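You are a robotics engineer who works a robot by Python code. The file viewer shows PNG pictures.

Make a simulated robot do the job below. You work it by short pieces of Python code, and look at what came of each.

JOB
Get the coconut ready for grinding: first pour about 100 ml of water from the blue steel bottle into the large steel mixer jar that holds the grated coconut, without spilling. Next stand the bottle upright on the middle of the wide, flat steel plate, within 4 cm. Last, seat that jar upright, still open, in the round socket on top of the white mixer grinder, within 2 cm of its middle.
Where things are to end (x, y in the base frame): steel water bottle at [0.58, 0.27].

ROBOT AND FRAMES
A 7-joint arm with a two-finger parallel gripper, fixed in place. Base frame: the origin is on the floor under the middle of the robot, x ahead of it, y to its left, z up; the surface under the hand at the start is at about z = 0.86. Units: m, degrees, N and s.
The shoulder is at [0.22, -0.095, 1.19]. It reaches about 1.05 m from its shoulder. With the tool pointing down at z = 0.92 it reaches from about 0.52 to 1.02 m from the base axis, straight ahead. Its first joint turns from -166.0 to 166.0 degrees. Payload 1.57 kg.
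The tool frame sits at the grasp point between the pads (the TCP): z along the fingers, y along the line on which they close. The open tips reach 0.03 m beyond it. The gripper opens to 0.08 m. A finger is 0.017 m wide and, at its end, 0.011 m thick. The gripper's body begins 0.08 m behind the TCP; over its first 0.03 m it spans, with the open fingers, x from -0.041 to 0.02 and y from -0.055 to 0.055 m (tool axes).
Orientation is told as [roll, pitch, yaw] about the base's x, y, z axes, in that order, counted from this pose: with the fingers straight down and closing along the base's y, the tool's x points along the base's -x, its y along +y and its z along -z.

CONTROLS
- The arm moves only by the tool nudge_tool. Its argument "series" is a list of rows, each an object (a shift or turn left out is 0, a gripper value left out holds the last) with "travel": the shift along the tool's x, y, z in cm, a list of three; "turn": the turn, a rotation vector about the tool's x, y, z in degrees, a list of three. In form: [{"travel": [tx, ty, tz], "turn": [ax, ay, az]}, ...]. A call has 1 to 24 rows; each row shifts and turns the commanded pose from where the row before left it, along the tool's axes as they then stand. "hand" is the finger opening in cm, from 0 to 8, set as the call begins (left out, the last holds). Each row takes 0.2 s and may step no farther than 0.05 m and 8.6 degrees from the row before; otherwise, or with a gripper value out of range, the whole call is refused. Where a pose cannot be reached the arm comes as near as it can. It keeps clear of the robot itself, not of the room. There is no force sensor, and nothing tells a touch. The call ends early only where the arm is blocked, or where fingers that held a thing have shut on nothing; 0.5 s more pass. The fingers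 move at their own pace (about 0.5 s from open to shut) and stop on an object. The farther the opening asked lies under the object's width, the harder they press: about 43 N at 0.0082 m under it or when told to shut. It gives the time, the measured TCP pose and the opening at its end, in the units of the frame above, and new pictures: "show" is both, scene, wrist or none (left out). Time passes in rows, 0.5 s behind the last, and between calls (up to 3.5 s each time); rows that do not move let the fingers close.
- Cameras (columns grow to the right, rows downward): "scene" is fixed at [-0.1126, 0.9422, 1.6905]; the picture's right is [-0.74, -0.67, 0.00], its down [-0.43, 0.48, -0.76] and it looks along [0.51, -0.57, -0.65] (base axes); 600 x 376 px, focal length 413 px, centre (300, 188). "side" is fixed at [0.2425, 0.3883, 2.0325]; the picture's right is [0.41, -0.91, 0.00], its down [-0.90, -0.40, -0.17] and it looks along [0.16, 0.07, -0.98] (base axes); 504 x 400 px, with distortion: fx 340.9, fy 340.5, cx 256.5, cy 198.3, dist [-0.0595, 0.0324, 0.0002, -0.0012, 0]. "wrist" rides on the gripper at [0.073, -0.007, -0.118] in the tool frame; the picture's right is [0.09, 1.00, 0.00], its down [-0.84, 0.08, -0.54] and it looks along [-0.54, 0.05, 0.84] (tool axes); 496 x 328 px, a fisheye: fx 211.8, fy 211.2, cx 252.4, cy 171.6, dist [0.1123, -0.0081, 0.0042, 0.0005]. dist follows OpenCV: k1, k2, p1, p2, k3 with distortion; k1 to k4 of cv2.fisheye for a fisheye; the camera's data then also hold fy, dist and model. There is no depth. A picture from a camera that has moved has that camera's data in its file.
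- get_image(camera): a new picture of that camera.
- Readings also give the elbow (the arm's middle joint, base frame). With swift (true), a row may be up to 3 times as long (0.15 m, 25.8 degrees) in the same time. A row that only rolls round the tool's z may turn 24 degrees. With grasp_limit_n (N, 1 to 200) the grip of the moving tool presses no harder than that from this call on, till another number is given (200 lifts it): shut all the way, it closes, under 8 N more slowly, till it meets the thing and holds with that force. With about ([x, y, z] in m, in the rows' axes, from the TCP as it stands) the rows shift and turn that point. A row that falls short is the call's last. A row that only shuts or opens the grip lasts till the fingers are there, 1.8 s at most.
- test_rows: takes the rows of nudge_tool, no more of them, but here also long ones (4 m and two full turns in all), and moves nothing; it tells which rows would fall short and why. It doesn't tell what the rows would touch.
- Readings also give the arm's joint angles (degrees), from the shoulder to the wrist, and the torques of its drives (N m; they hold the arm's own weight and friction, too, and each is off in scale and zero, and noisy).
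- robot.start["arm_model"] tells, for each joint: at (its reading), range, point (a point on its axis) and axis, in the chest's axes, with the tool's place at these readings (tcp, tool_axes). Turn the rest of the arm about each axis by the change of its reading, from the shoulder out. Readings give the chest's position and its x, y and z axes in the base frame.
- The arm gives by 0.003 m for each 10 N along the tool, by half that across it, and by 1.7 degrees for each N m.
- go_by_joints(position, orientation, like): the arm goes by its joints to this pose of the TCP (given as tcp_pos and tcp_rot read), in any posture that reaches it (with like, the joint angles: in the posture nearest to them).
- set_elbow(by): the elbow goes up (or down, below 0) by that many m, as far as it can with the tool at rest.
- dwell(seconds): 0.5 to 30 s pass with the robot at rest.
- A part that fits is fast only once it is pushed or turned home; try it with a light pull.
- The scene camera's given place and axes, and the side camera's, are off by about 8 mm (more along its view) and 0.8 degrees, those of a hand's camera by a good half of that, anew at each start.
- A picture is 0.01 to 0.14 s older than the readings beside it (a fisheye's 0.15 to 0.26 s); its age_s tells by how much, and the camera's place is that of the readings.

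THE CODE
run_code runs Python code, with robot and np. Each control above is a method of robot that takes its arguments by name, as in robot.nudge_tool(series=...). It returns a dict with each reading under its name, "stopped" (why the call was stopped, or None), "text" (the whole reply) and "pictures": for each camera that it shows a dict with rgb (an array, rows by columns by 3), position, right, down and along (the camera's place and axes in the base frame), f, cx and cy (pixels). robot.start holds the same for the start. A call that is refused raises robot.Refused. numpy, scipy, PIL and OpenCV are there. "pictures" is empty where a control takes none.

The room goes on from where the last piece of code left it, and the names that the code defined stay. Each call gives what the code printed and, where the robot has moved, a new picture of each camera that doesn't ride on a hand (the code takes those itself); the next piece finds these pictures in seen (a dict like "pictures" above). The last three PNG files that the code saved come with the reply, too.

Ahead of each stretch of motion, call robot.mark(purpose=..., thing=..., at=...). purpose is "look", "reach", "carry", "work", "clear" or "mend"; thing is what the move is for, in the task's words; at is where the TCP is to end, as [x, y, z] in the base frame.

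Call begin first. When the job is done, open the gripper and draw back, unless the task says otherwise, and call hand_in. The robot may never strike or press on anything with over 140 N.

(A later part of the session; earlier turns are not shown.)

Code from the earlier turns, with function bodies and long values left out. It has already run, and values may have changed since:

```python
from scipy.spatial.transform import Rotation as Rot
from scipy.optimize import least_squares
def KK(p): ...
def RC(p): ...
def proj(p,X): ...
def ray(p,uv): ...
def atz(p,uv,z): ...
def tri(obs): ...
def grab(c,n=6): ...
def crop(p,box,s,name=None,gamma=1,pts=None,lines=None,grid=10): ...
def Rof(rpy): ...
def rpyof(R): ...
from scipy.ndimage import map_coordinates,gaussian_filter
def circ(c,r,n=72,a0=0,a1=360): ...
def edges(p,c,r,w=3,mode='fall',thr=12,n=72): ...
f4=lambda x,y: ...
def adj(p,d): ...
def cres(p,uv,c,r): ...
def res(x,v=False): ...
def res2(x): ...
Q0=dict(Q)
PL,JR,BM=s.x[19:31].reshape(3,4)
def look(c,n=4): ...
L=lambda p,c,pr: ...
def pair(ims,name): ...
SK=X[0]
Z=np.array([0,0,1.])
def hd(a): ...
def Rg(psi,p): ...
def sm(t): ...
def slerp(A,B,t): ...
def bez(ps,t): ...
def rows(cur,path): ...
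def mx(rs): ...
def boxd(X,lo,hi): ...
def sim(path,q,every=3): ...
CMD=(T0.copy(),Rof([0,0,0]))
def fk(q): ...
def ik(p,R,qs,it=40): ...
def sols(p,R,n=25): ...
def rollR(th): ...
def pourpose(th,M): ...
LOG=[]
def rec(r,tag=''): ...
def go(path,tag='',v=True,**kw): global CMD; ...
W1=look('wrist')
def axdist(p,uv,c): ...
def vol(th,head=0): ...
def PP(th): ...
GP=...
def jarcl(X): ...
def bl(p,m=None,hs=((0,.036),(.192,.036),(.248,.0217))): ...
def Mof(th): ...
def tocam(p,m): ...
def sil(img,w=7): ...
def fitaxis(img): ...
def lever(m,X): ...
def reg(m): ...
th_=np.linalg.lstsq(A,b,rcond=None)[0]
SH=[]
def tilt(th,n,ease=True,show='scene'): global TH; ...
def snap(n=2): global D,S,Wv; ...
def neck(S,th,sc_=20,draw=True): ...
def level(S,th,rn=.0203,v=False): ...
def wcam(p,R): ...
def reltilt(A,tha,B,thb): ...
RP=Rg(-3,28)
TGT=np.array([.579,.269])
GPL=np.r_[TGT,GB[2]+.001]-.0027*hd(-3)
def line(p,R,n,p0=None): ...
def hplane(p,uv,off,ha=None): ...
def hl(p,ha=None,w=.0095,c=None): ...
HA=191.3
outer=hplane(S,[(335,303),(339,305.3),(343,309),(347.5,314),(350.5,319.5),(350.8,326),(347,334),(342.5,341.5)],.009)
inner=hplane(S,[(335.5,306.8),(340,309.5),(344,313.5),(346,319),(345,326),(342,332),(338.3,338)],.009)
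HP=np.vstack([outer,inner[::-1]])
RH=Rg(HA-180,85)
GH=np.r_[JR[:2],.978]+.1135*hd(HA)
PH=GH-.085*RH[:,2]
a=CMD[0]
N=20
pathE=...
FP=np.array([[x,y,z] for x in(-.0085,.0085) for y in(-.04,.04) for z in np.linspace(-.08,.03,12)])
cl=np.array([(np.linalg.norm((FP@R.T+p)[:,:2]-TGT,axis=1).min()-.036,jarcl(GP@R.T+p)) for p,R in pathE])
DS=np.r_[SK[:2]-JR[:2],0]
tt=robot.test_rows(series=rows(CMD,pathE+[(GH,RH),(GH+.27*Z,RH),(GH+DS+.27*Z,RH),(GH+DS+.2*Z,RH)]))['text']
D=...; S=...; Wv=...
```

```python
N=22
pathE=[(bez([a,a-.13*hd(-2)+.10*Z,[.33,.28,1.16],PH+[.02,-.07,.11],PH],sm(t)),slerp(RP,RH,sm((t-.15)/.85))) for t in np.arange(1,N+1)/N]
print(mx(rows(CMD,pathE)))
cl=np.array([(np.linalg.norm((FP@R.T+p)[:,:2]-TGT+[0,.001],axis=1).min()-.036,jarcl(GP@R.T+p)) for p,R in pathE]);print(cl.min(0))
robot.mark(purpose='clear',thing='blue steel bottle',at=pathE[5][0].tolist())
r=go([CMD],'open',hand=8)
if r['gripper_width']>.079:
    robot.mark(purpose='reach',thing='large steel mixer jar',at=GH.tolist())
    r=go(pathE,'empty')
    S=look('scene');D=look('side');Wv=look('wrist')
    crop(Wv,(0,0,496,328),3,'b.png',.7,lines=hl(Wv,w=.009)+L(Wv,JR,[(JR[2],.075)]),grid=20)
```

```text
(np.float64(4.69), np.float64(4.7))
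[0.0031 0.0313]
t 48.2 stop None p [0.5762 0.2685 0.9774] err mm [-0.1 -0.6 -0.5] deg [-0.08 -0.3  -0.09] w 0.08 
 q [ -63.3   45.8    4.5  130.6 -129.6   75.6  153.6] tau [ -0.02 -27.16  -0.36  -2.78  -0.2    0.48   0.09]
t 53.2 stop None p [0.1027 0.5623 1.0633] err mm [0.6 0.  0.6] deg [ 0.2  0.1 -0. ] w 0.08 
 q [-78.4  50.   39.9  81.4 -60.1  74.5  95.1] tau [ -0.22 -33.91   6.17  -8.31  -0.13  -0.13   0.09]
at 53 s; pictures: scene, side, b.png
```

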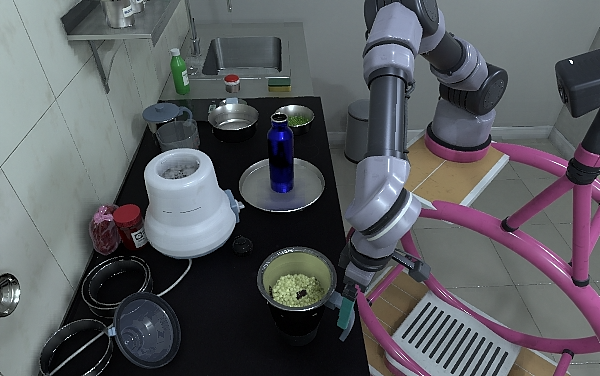

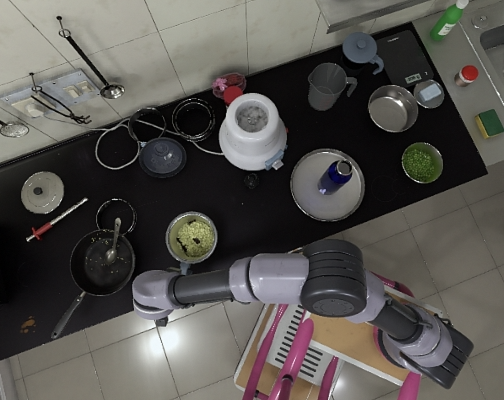

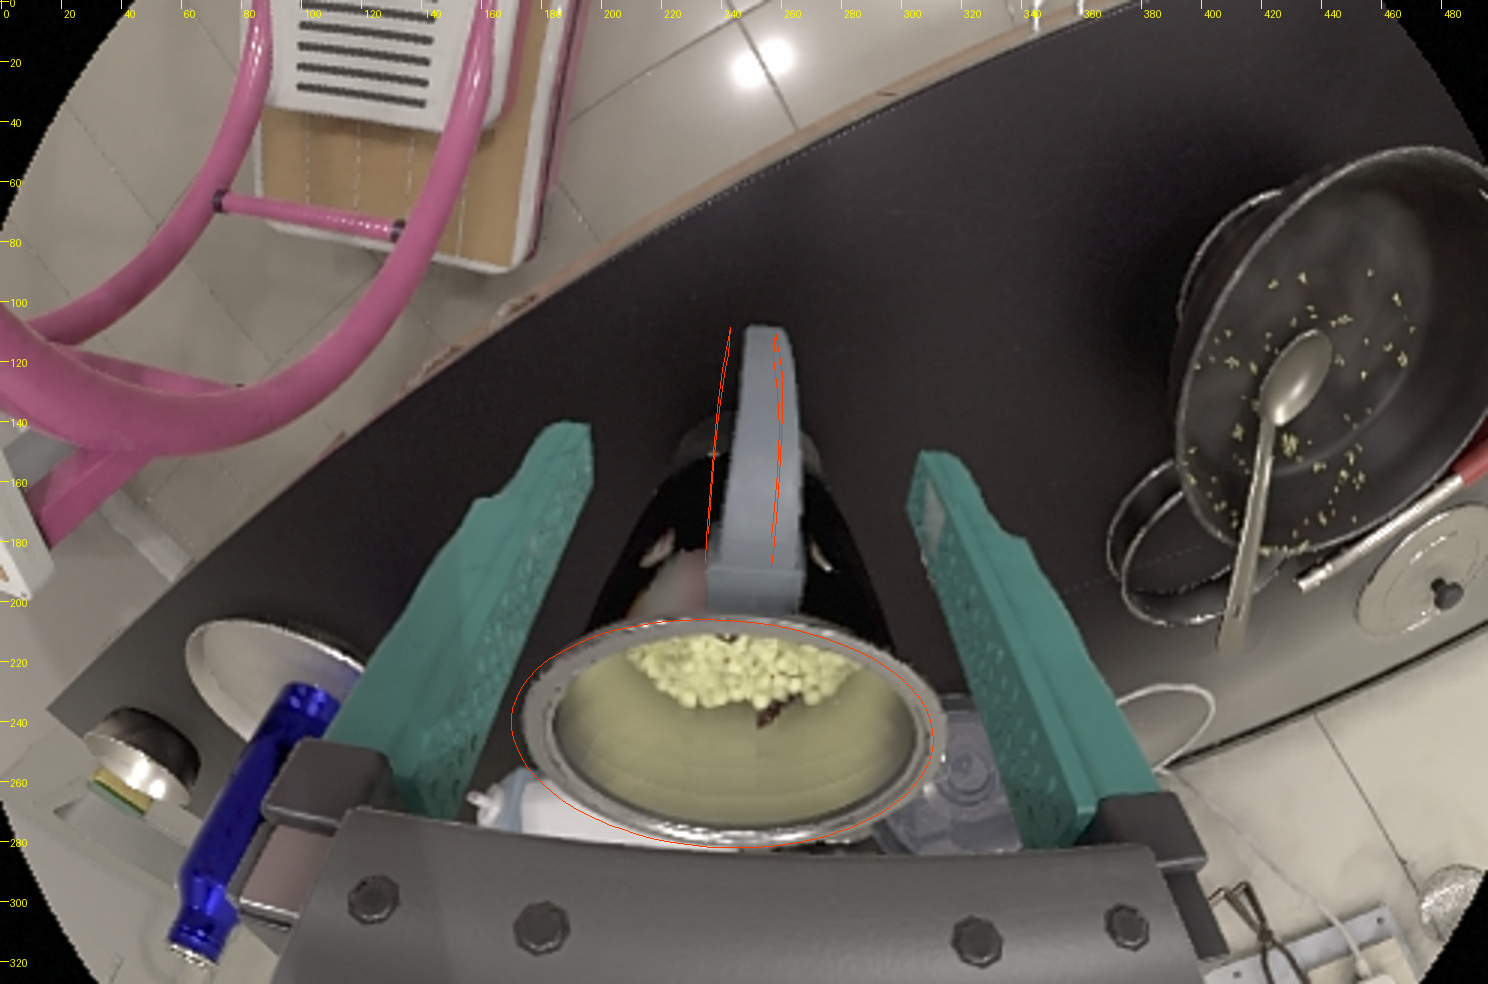

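```python
WH=Wv;e=edges(Wv,JR[:3]+.004*RH[:,1],.075,3,'fall')
r_=least_squares(lambda x:np.r_[cres(Wv,e,x[:3],x[3]),(x[3]-.0752)/.001],np.r_[JR],loss='cauchy',f_scale=.5,x_scale=.001);print(r_.x);J2=r_.x
g=gaussian_filter(Wv['rgb'][:,:,2],.5);rowsH=[]
for v in range(112,204,6):
    s_=np.arange(232,272,.1);val=map_coordinates(g,[np.full(len(s_),v),s_],order=3);dd=np.gradient(val);ul,ur=s_[dd.argmax()],s_[dd.argmin()]
    oo=np.vstack([[[.07,1.039]],outer]);tt_=np.linspace(0,len(oo)-1,200);pr=np.c_[np.interp(tt_,range(len(oo)),oo[:,0]),np.interp(tt_,range(len(oo)),oo[:,1])]
    X=np.r_[J2[:2],0]+np.outer(pr[:,0],hd(HA))+np.outer(pr[:,1],Z);i=abs(proj(Wv,X)[:,1]-v).argmin();dist=np.linalg.norm(X[i]-Wv['position'])
    Y=Wv['position']+dist*ray(Wv,[(ul,v),(ur,v)]);o=(Y-GH)@RH[:,1];print(v,pr[i].round(3),'w',round((o[1]-o[0])*1000,1),'c',round(o.mean()*1000,1))
crop(Wv,(200,95,350,230),8,'a.png',.7)
pair([crop(x,(205,190,290,275),8,None,.5) for x in(Q0['side'],D)],'b.png')
print(tri([(S,(279,117.5)),(D,(344,167))]))
crop(S,(230,100,330,220),7,'c.png',.7,lines=L(S,TGT,[(.863,.036),(1.11,.0217)]))
```

```text
[0.2181 0.5902 1.0471 0.0752]
112 [0.116 0.949] w 14.7 c 4.8
118 [0.121 0.977] w 15.2 c 4.7
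124 [0.123 0.995] w 15.2 c 4.8
130 [0.122 1.004] w 15.3 c 4.7
136 [0.12  1.012] w 15.7 c 5.0
142 [0.118 1.017] w 16.7 c 4.8
148 [0.115 1.022] w 17.4 c 4.7
154 [0.111 1.026] w 18.3 c 5.0
160 [0.108 1.029] w 19.1 c 5.2
166 [0.104 1.032] w 19.2 c 4.9
172 [0.1   1.035] w 19.6 c 4.8
178 [0.096 1.037] w 20.2 c 5.1
184 [0.09  1.038] w -2.9 c 18.1
190 [0.084 1.038] w 27.0 c 4.6
196 [0.078 1.039] w 26.0 c 5.2
202 [0.071 1.039] w 1.2 c 17.7
(array([0.5779, 0.267 , 1.1098]), [array([0.1, 0. ]), array([-0., -0.])])
at 53 s; pictures: a.png, b.png, c.png
```

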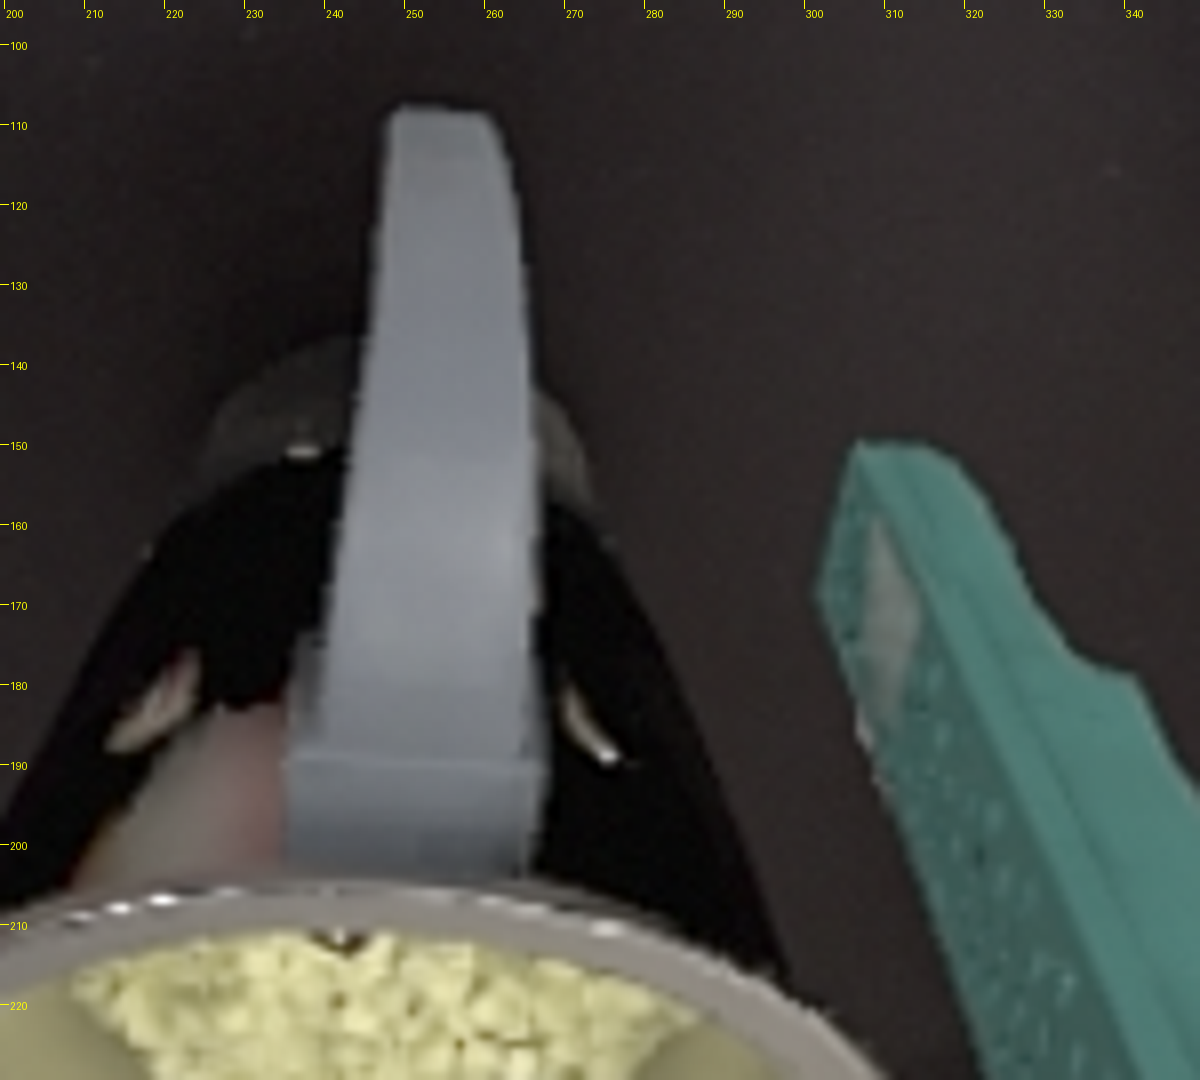

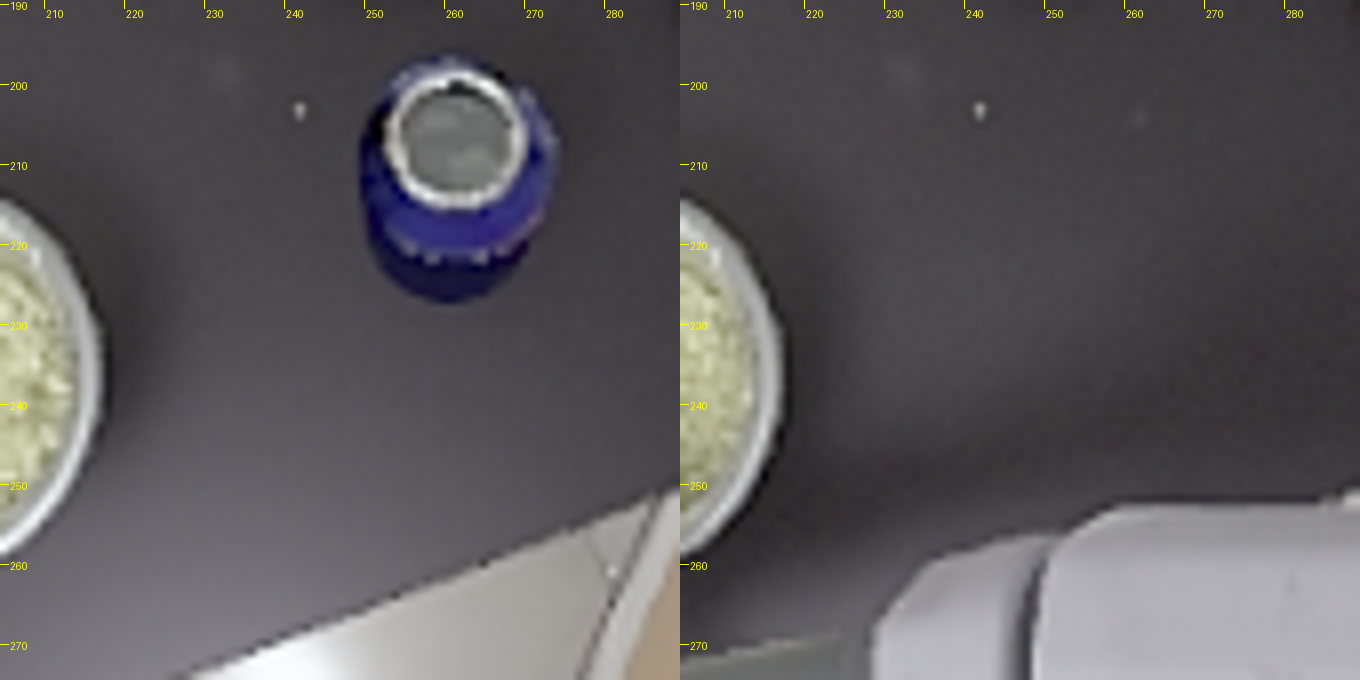

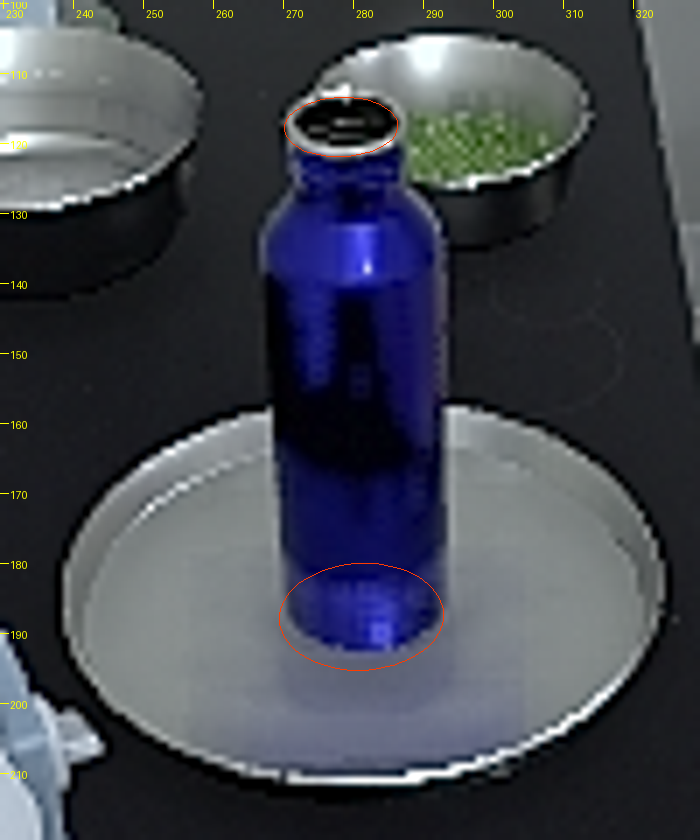

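```python
RH=Rg(HA-180,75);GH=np.r_[J2[:2],.967]+.1145*hd(HA)
robot.mark(purpose='reach',thing='large steel mixer jar',at=GH.tolist())
r=go(line(GH,RH,7),'empty',hand=4)
S=look('scene');Wv=look('wrist');WH2=Wv
pair([crop(Wv,(130,60,380,300),4,None,.7,lines=hl(Wv,w=.0076,c=J2),grid=20),crop(S,(305,270,380,355),11,None,.7)],'a.png')
```

```text
t 54.8 stop None p [0.1041 0.5675 0.9682] err mm [-1.7 -0.3  1.2] deg [-0.3  0.2  0. ] w 0.0402 
 q [-85.6  56.5  32.   82.2 -69.2  69.1 106.7] tau [ -0.07 -36.06   4.78  -7.79  -0.34  -0.06   0.06]
at 55 s; pictures: scene, side, a.png
```

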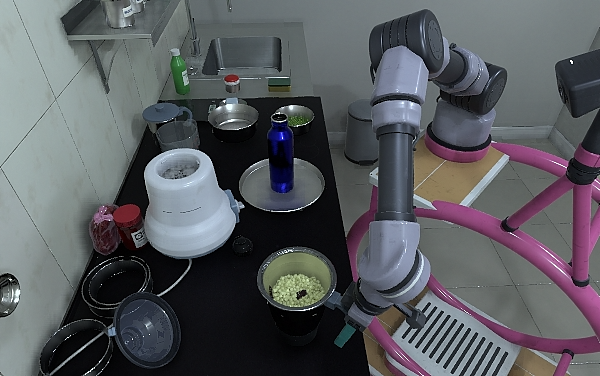

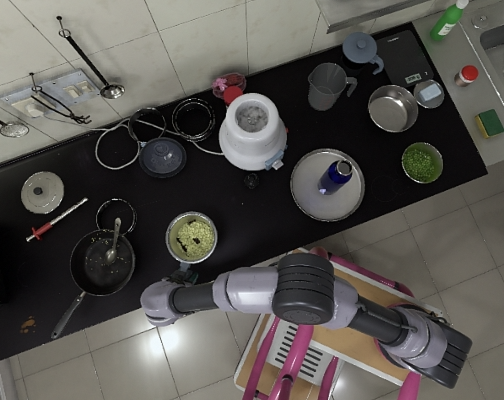

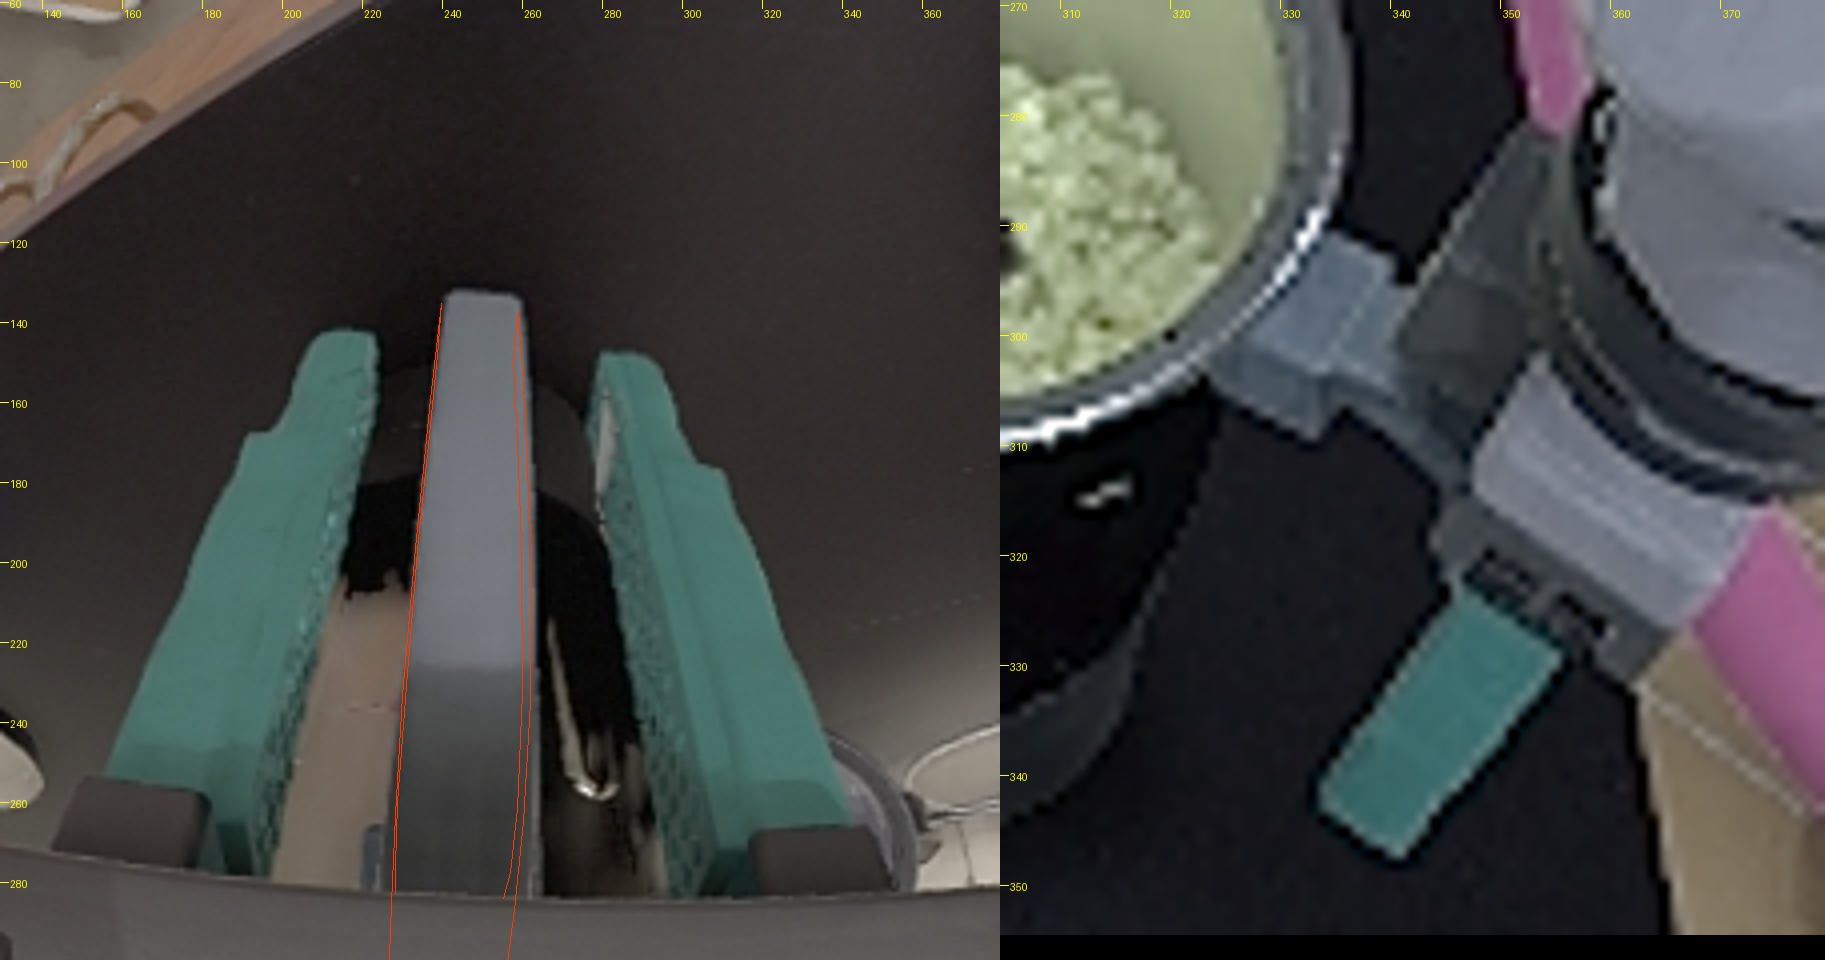

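```python
r=go([CMD],'jclosed',hand=0);GJ=LOG[-1]
SJ0=look('scene');DJ0=look('side');WJ0=look('wrist')
robot.mark(purpose='carry',thing='large steel mixer jar',at=(GH+np.r_[SK[:2]-JR[:2],.205]).tolist())
r=go(line(GH+.025*Z,RH,4),'jlift')
S=look('scene');D=look('side');Wv=look('wrist')
m=LOG[-1];print((m['tau']-reg(m)@th_).round(2),(LOG[-3]['tau']-reg(LOG[-3])@th_).round(2),lever(m,np.r_[J2[:2],.98]).round(2))
pair([crop(x,(150,100,350,300),4,None,.5,grid=20) for x in(WJ0,Wv)],'a.png')
jp=[(.862,.044),(1.0471,.0752)]
pair([crop(SJ0,(245,230,370,360),6,None,.6,lines=L(S,JR,jp)),crop(S,(245,230,370,360),6,None,.6,lines=L(S,JR,[(z+.025,r) for z,r in jp]))],'b.png')
```

```text
t 55.6 stop None p [0.1046 0.5671 0.9682] err mm [-1.2 -0.7  1.2] deg [-0.17  0.2   0.1 ] w 0.0168 
 q [-85.6  56.5  32.   82.3 -69.2  69.1 106.7] tau [ -0.79 -35.59   5.38  -8.09  -0.36  -0.35   0.11]
t 56.7 stop None p [0.1051 0.5679 0.9923] err mm [-0.7  0.1  0.3] deg [-0.1  0.4  0. ] w 0.0168 
 q [-85.2  54.3  32.5  82.2 -68.   70.9 104.5] tau [ -1.41 -37.67   6.32  -9.32  -0.35  -0.06   0.06]
[-1.41 -2.38  0.38 -1.05 -0.18 -0.11  0.06] [-0.07 -0.35 -1.23  0.2  -0.18 -0.12  0.06] [ 0.   -6.71  0.47 -2.69 -1.23  0.34 -0.  ]
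at 58 s; pictures: scene, side, a.png, b.png
```

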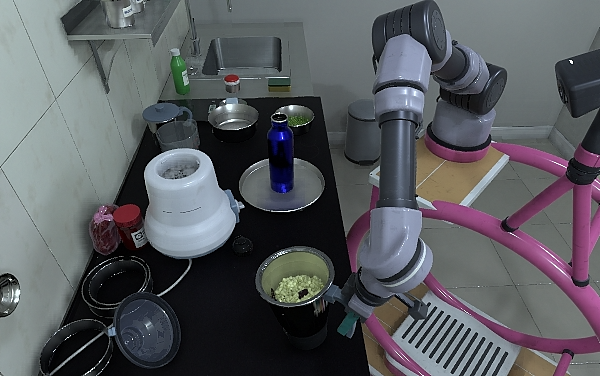

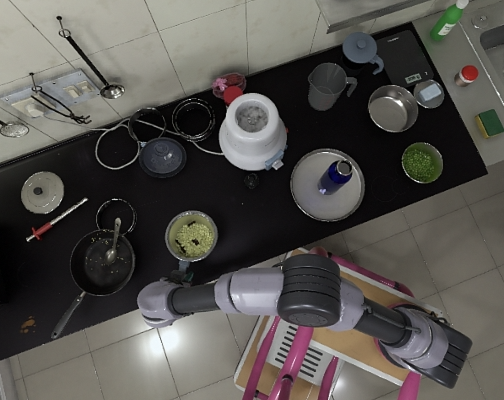

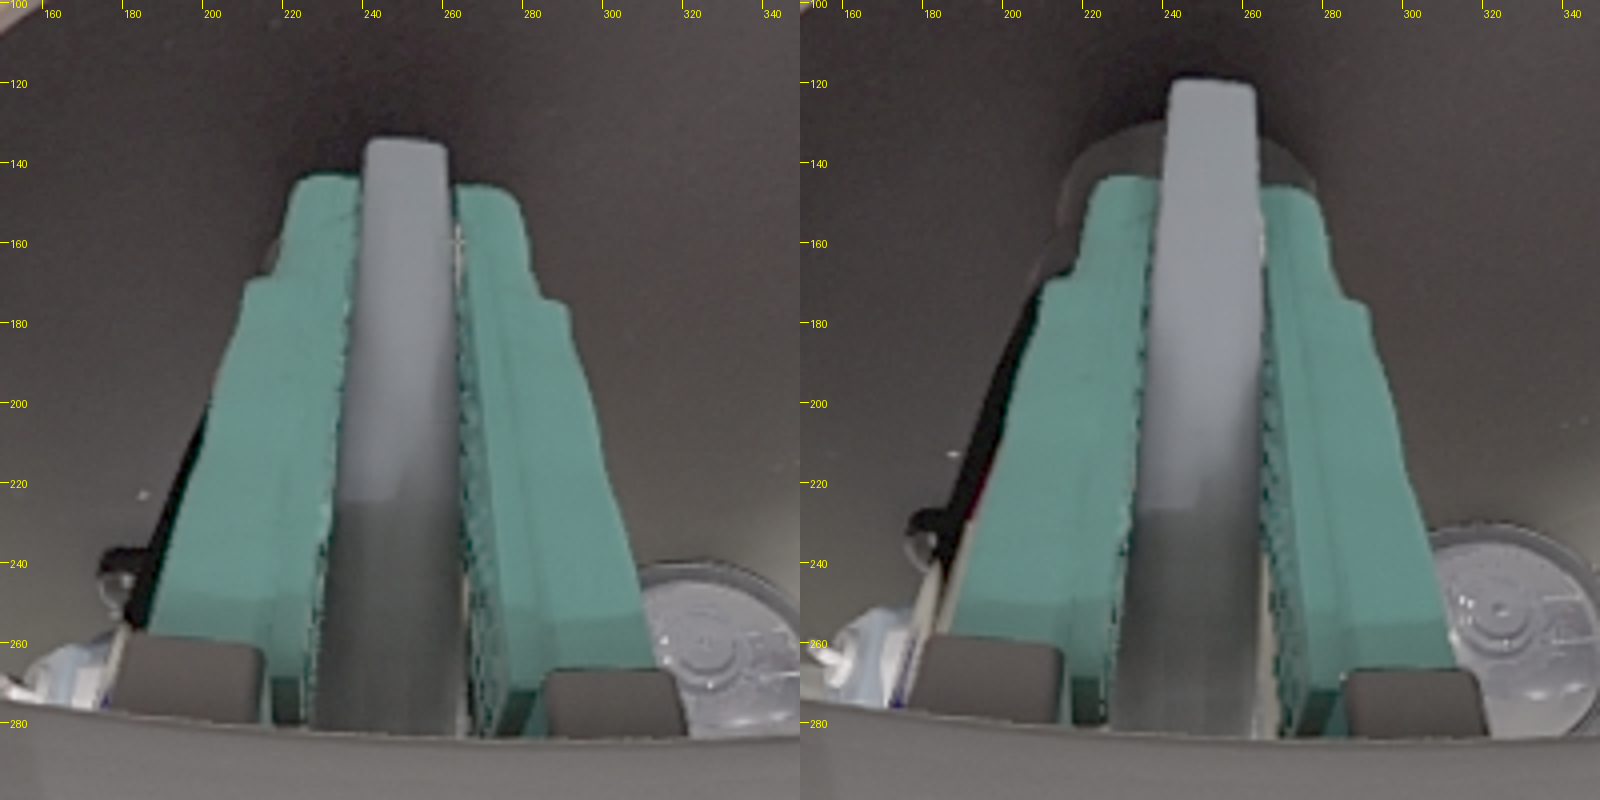

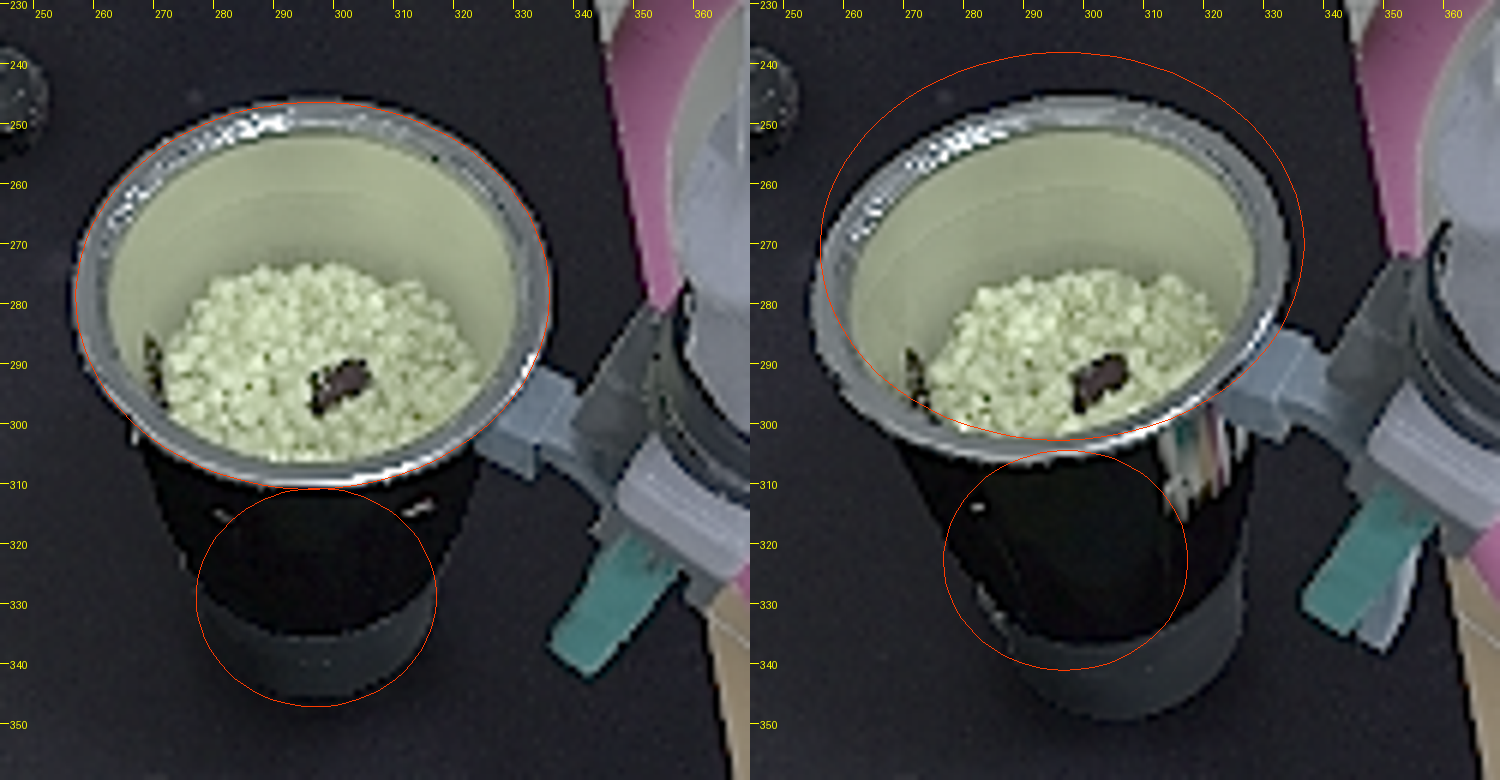

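```python
def circ3(c,n,r,N=72):
    e1=np.cross(n,[0,1,0]);e1/=np.linalg.norm(e1);e2=np.cross(n,e1);a=np.linspace(0,2*np.pi,N);return c+r*(np.outer(np.cos(a),e1)+np.outer(np.sin(a),e2))
def edges3(p,c,n,r,w=3,sgn=-1,thr=10,gam=1):
    g=gaussian_filter(255*(p['rgb'].mean(2)/255)**gam,.4);uv=proj(p,circ3(c,n,r));uo=proj(p,circ3(c,n,r*1.01))
    t=np.roll(uv,-1,0)-np.roll(uv,1,0);nn=np.c_[t[:,1],-t[:,0]];nn/=np.linalg.norm(nn,axis=1)[:,None]+1e-9
    nn*=np.sign(((uo-uv)*nn).sum(1))[:,None];out=[];s_=np.arange(-w,w+.01,.1)
    for q,m in zip(uv[1:-1],nn[1:-1]):
        pp=q+s_[:,None]*m;dd=sgn*np.gradient(map_coordinates(g,[pp[:,1],pp[:,0]],order=3,mode='nearest'),.1);i=dd.argmax()
        if dd[i]>thr and 0<i<len(s_)-1:out.append(pp[i])
    return np.array(out)
def cres3(p,uv,c,n,r):
    U=proj(p,circ3(c,n,r,361));i=np.linalg.norm(uv[:,None]-U[None,:-1],axis=2).argmin(1);t=U[i+1]-U[i];t/=np.linalg.norm(t,axis=1)[:,None];e=uv-U[i];return e[:,0]*t[:,1]-e[:,1]*t[:,0]
def nrm(x): n=np.array([x[0],x[1],1.]);return n/np.linalg.norm(n)
def fitjar(ps,c,n,ws=(5,2.5)):
    x=np.r_[c,n[:2]/n[2]]
    for w in ws:
        Es=[edges3(p,x[:3],nrm(x[3:]),.0752,w,gam=.6) for p in ps]
        r=least_squares(lambda x:np.concatenate([cres3(p,e,x[:3],nrm(x[3:]),.0752) for p,e in zip(ps,Es)]),x,loss='cauchy',f_scale=.4,x_scale=.002,diff_step=1e-5);x=r.x
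    return x[:3],nrm(x[3:])
fw=hd(HA-180);lf=np.cross(Z,fw)
c0,n0=fitjar([SJ0,DJ0],JR[:3],np.array([.001,.001,1]));c1,n1=fitjar([S,D],JR[:3]+[.004,0,.006],nrm(.15*fw))
for c,n in((c0,n0),(c1,n1)):print(c,np.degrees(np.arcsin([n@fw,n@lf])),'edge',c-.187*n+.044*(fw-(fw@n)*n))
g=WH['rgb'].mean(2)
for v in range(160,215,8):
    ul=190+np.argmax(g[v,190:240]<18)-.5;ur=310-np.argmax(g[v,310:260:-1]<18)+.5
    uv=np.array([(ul,v),(ur,v)]);print(v,uv[:,0],*axdist(WH,uv,J2))
print(*axdist(W1,[(410,186),(417,150),(423,120),(428,90),(432,60),(433,40),(434,15)],J2))
pair([crop(S,(245,230,370,360),6,None,.6,lines=[proj(S,circ3(c1,n1,.0752)),proj(S,circ3(c1-.187*n1,n1,.044))]),crop(W1,(380,0,496,220),4,None,.5,lines=L(W1,J2,[(.9,.046),(.93,.057),(.965,.061),(1.03,.067),(1.047,.075)]))],'a.png')
```

```text
[0.2209 0.5861 1.048 ] [-0.4195  0.6613] edge [0.2658 0.5928 0.8613]
[0.2257 0.5875 1.0528] [8.6444 0.4233] edge [0.2406 0.589  0.8614]
160 [197.5 287.5] [0.9223 0.896 ] [ 0.0788 -0.0638]
168 [194.5 290.5] [0.9414 0.9184] [ 0.0788 -0.0656]
176 [190.5 303.5] [0.96   0.9498] [ 0.0799 -0.0804]
184 [189.5 306.5] [0.9735 0.9669] [ 0.0776 -0.0813]
192 [189.5 308.5] [0.9852 0.9815] [ 0.0744 -0.081 ]
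200 [189.5 310.5] [0.9965 0.995 ] [ 0.0714 -0.0808]
208 [189.5 309.5] [1.0073 1.0053] [ 0.0686 -0.0773]
[1.039  1.0047 0.9759 0.9464 0.9154 0.8936 0.8644] [0.0695 0.0665 0.0624 0.0579 0.0529 0.0502 0.046 ]
at 58 s; pictures: a.png
```

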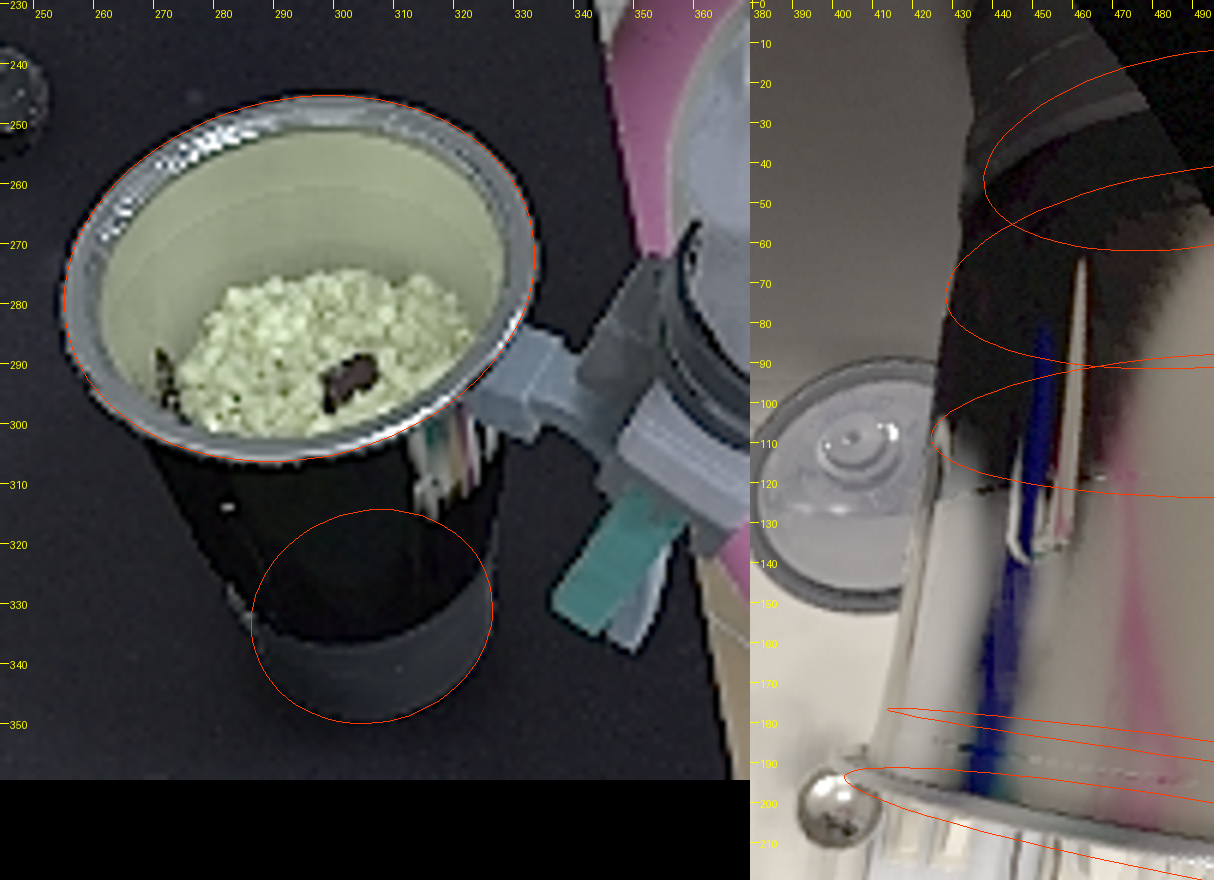

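```python
print(*axdist(WH,[(218,163),(209.5,176),(200.5,194),(278,160),(286,177),(297,210)],J2))
OFF=np.r_[J2[:2]-JR[:2],0];EDGE=np.array([.2406,.589,.86])+OFF
pa,Ra=CMD;pathF=[]
for t in np.arange(1,7)/6:
    Rr=Rot.from_rotvec(-lf*np.radians(9.05*sm(t))).as_matrix();pathF.append((EDGE+Rr@(pa-EDGE),Rr@Ra))
print(pathF[-1][0],rpyof(pathF[-1][1]),Rr@n1)
robot.mark(purpose='mend',thing='large steel mixer jar',at=pathF[-1][0].tolist())
r=go(pathF,'jset');m=LOG[-1];print((m['tau']-reg(m)@th_).round(2))
S=look('scene');D=look('side')
c2,n2=fitjar([S,D],JR[:3]-.025*fw,nrm([.001,.001]));print(c2,np.degrees(np.arcsin([n2@fw,n2@lf])))
crop(S,(250,235,385,370),6,'a.png',.6,lines=[proj(S,circ3(c2,n2,.0752)),proj(S,circ3(c2-.187*Z,Z,.044))])
```

```text
[0.9007 0.9382 0.9783 0.8851 0.9333 0.9995] [ 0.0484  0.0557  0.0608 -0.049  -0.0567 -0.0628]
[0.0871 0.5641 0.9692] [  0.   -24.05  11.3 ] [-0.0084  0.0059  0.9999]
t 60.1 stop None p [0.0869 0.565  0.9707] err mm [-0.2  0.9  1.5] deg [-0.1  -0.05 -0.  ] w 0.0168 
 q [-93.5  56.5  26.4  80.6 -73.9  74.6 110. ] tau [  0.76 -37.45   3.34  -8.51  -0.4    0.21   0.  ]
[ 0.76 -1.17 -1.52 -0.26 -0.15  0.1   0.  ]
[0.1967 0.5827 1.0486] [0.5845 1.023 ]
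at 61 s; pictures: scene, side, a.png
```

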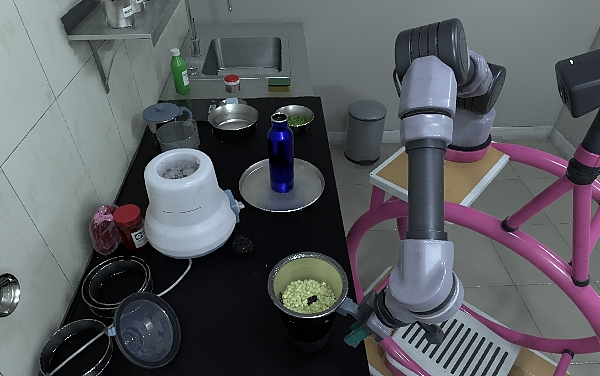

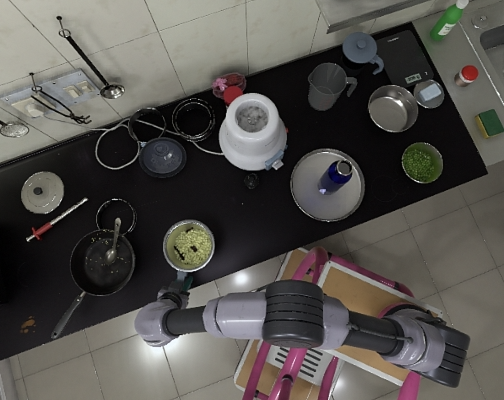

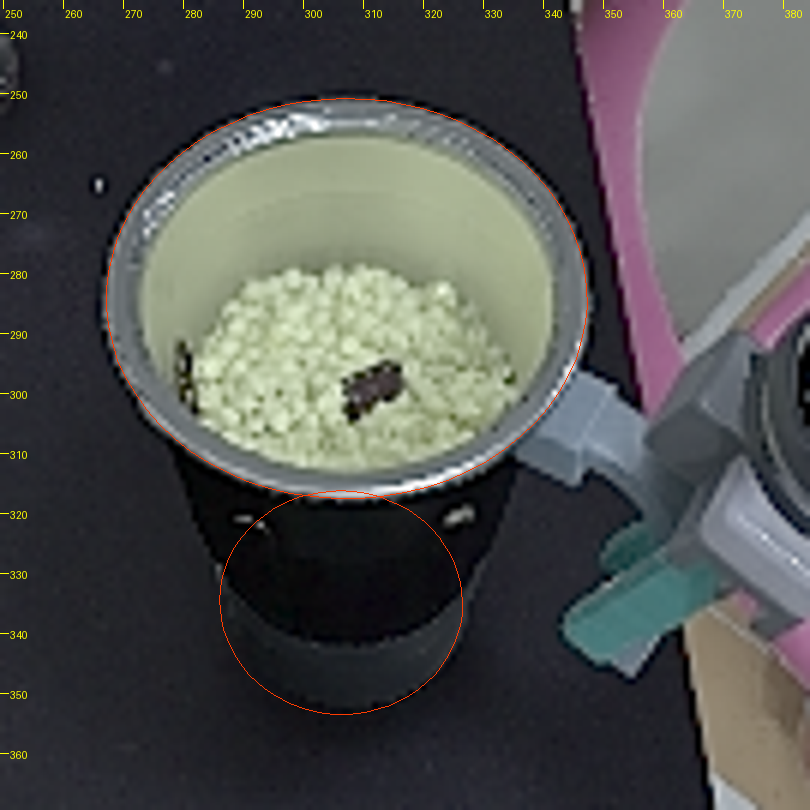

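```python
robot.mark(purpose='mend',thing='large steel mixer jar',at=[.114,.571,.976])
r=go([CMD],'jopen',hand=3.4)
S=look('scene');D=look('side')
c2,n2=fitjar([S,D],c2,nrm([.001,.001]));print(c2,np.degrees(np.arcsin([n2@fw,n2@lf])))
J3=np.r_[c2[:2]-c0[:2]+J2[:2],0]
RH2=Rg(HA-180,57);PV=J3+.111*hd(HA)+1.022*Z;GH2=PV+(.0825-.028)*RH2[:,2];print(J3,GH2)
pathG=line(GH2,RH2,6)
tt=robot.test_rows(series=rows(CMD,pathG+[(GH2+.27*Z,RH2),(GH2+DS+.27*Z,RH2),(GH2+DS+.2*Z,RH2)]))['text'];print(tt)
robot.mark(purpose='mend',thing='large steel mixer jar',at=GH2.tolist())
r=go(pathG,'empty');m=LOG[-1];print((m['tau']-reg(m)@th_).round(2))
S=look('scene');D=look('side');Wv=look('wrist')
c3,n3=fitjar([S,D],c2,nrm([.001,.001]));print(c3,np.degrees(np.arcsin([n3@fw,n3@lf])))
pair([crop(Wv,(130,40,380,300),4,None,.6,lines=hl(Wv,w=.0076,c=J3),grid=20),crop(S,(305,280,385,365),11,None,.6)],'a.png')
```

```text
t 61.9 stop None p [0.0866 0.5642 0.9694] err mm [-0.5  0.1  0.2] deg [ 0.1  -0.05  0.  ] w 0.0336 
 q [-93.6  56.6  26.3  80.5 -73.9  74.7 110. ] tau [ -0.26 -35.29   4.29  -8.48  -0.26   0.03  -0.02]
[0.1946 0.5816 1.0478] [-0.2534  0.7916]
[0.1918 0.5858 0.    ] [0.112  0.5699 0.9763]
every row is in reach
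t 63.6 stop None p [0.112  0.5707 0.976 ] err mm [-0.   0.8 -0.3] deg [0.05 0.1  0.08] w 0.0336 
 q [-97.2  56.5  20.7  80.2 -78.6  78.3 110.6] tau [ -0.65 -36.1    3.07  -8.43  -0.47   0.     0.06]
[-0.65  0.53 -0.62 -0.05 -0.13 -0.15  0.06]
[0.1947 0.5816 1.0478] [-0.1569  0.7498]
at 64 s; pictures: scene, side, a.png
```

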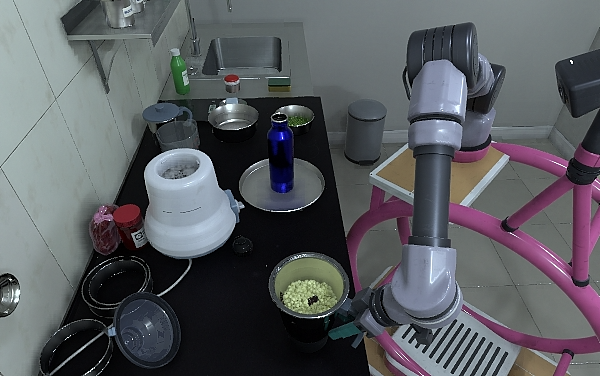

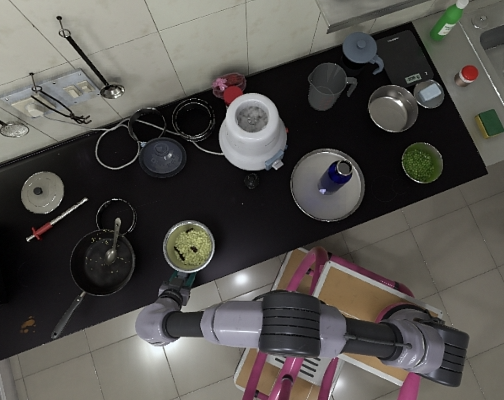

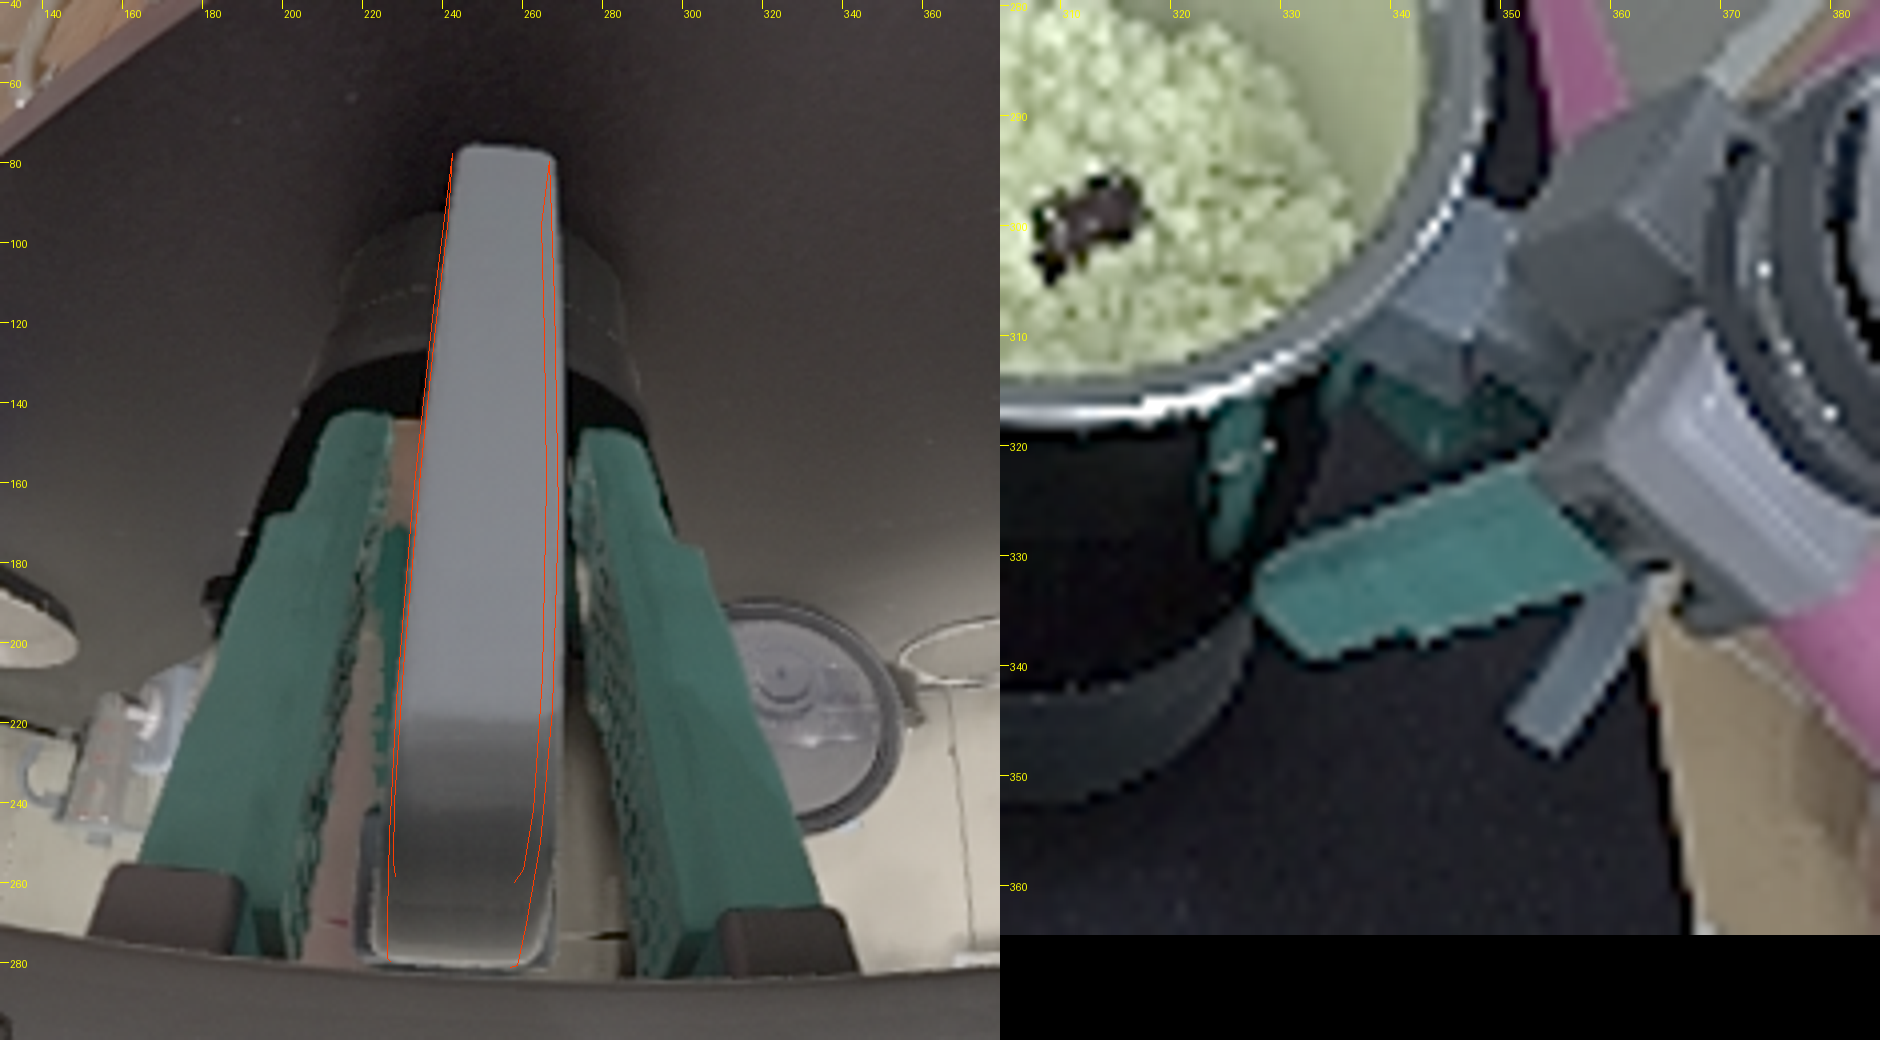

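```python
r=go([CMD],'jclosed',hand=0);GJ=LOG[-1];WJ0=look('wrist')
robot.mark(purpose='carry',thing='large steel mixer jar',at=(GH2+np.r_[SK[:2]-c3[:2],.205]).tolist())
r=go(line(GH2+.035*Z,RH2,5),'jlift')
S=look('scene');D=look('side');Wv=look('wrist')
m=LOG[-1];print((m['tau']-reg(m)@th_).round(2),lever(m,np.r_[J3[:2],.98]).round(2))
c4,n4=fitjar([S,D],c3+[0,0,.028],nrm(.05*fw));print(c4,np.degrees(np.arcsin([n4@fw,n4@lf])),'base',c4-.187*n4)
pair([crop(x,(150,50,350,300),4,None,.5,grid=20) for x in(WJ0,Wv)],'a.png')
crop(S,(250,225,385,370),6,'b.png',.6,lines=[proj(S,circ3(c4,n4,.0752)),proj(S,circ3(c4-.187*n4,n4,.044))])
```

```text
t 64.3 stop None p [0.1115 0.571  0.9758] err mm [-0.5  1.1 -0.5] deg [0.11 0.   0.17] w 0.0184 
 q [-97.2  56.5  20.7  80.  -78.6  78.4 110.5] tau [ -0.21 -36.34   2.62  -8.82  -0.47   0.17   0.01]
t 66.1 stop None p [0.1113 0.571  1.0099] err mm [-0.7  1.1 -1.4] deg [ 0.25  0.6  -0.09] w 0.0184 
 q [-96.3  53.7  22.2  80.1 -78.1  81.1 107.2] tau [ -0.61 -42.72   2.79 -10.93  -1.6    0.42   0.1 ]
[-0.61 -6.62 -1.05 -2.22 -1.25  0.29  0.1 ] [ 0.   -6.68 -0.37 -2.67 -1.42  0.51  0.01]
[0.1948 0.5825 1.0771] [2.8678 0.7162] base [0.1861 0.5784 0.8903]
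at 67 s; pictures: scene, side, a.png, b.png
```

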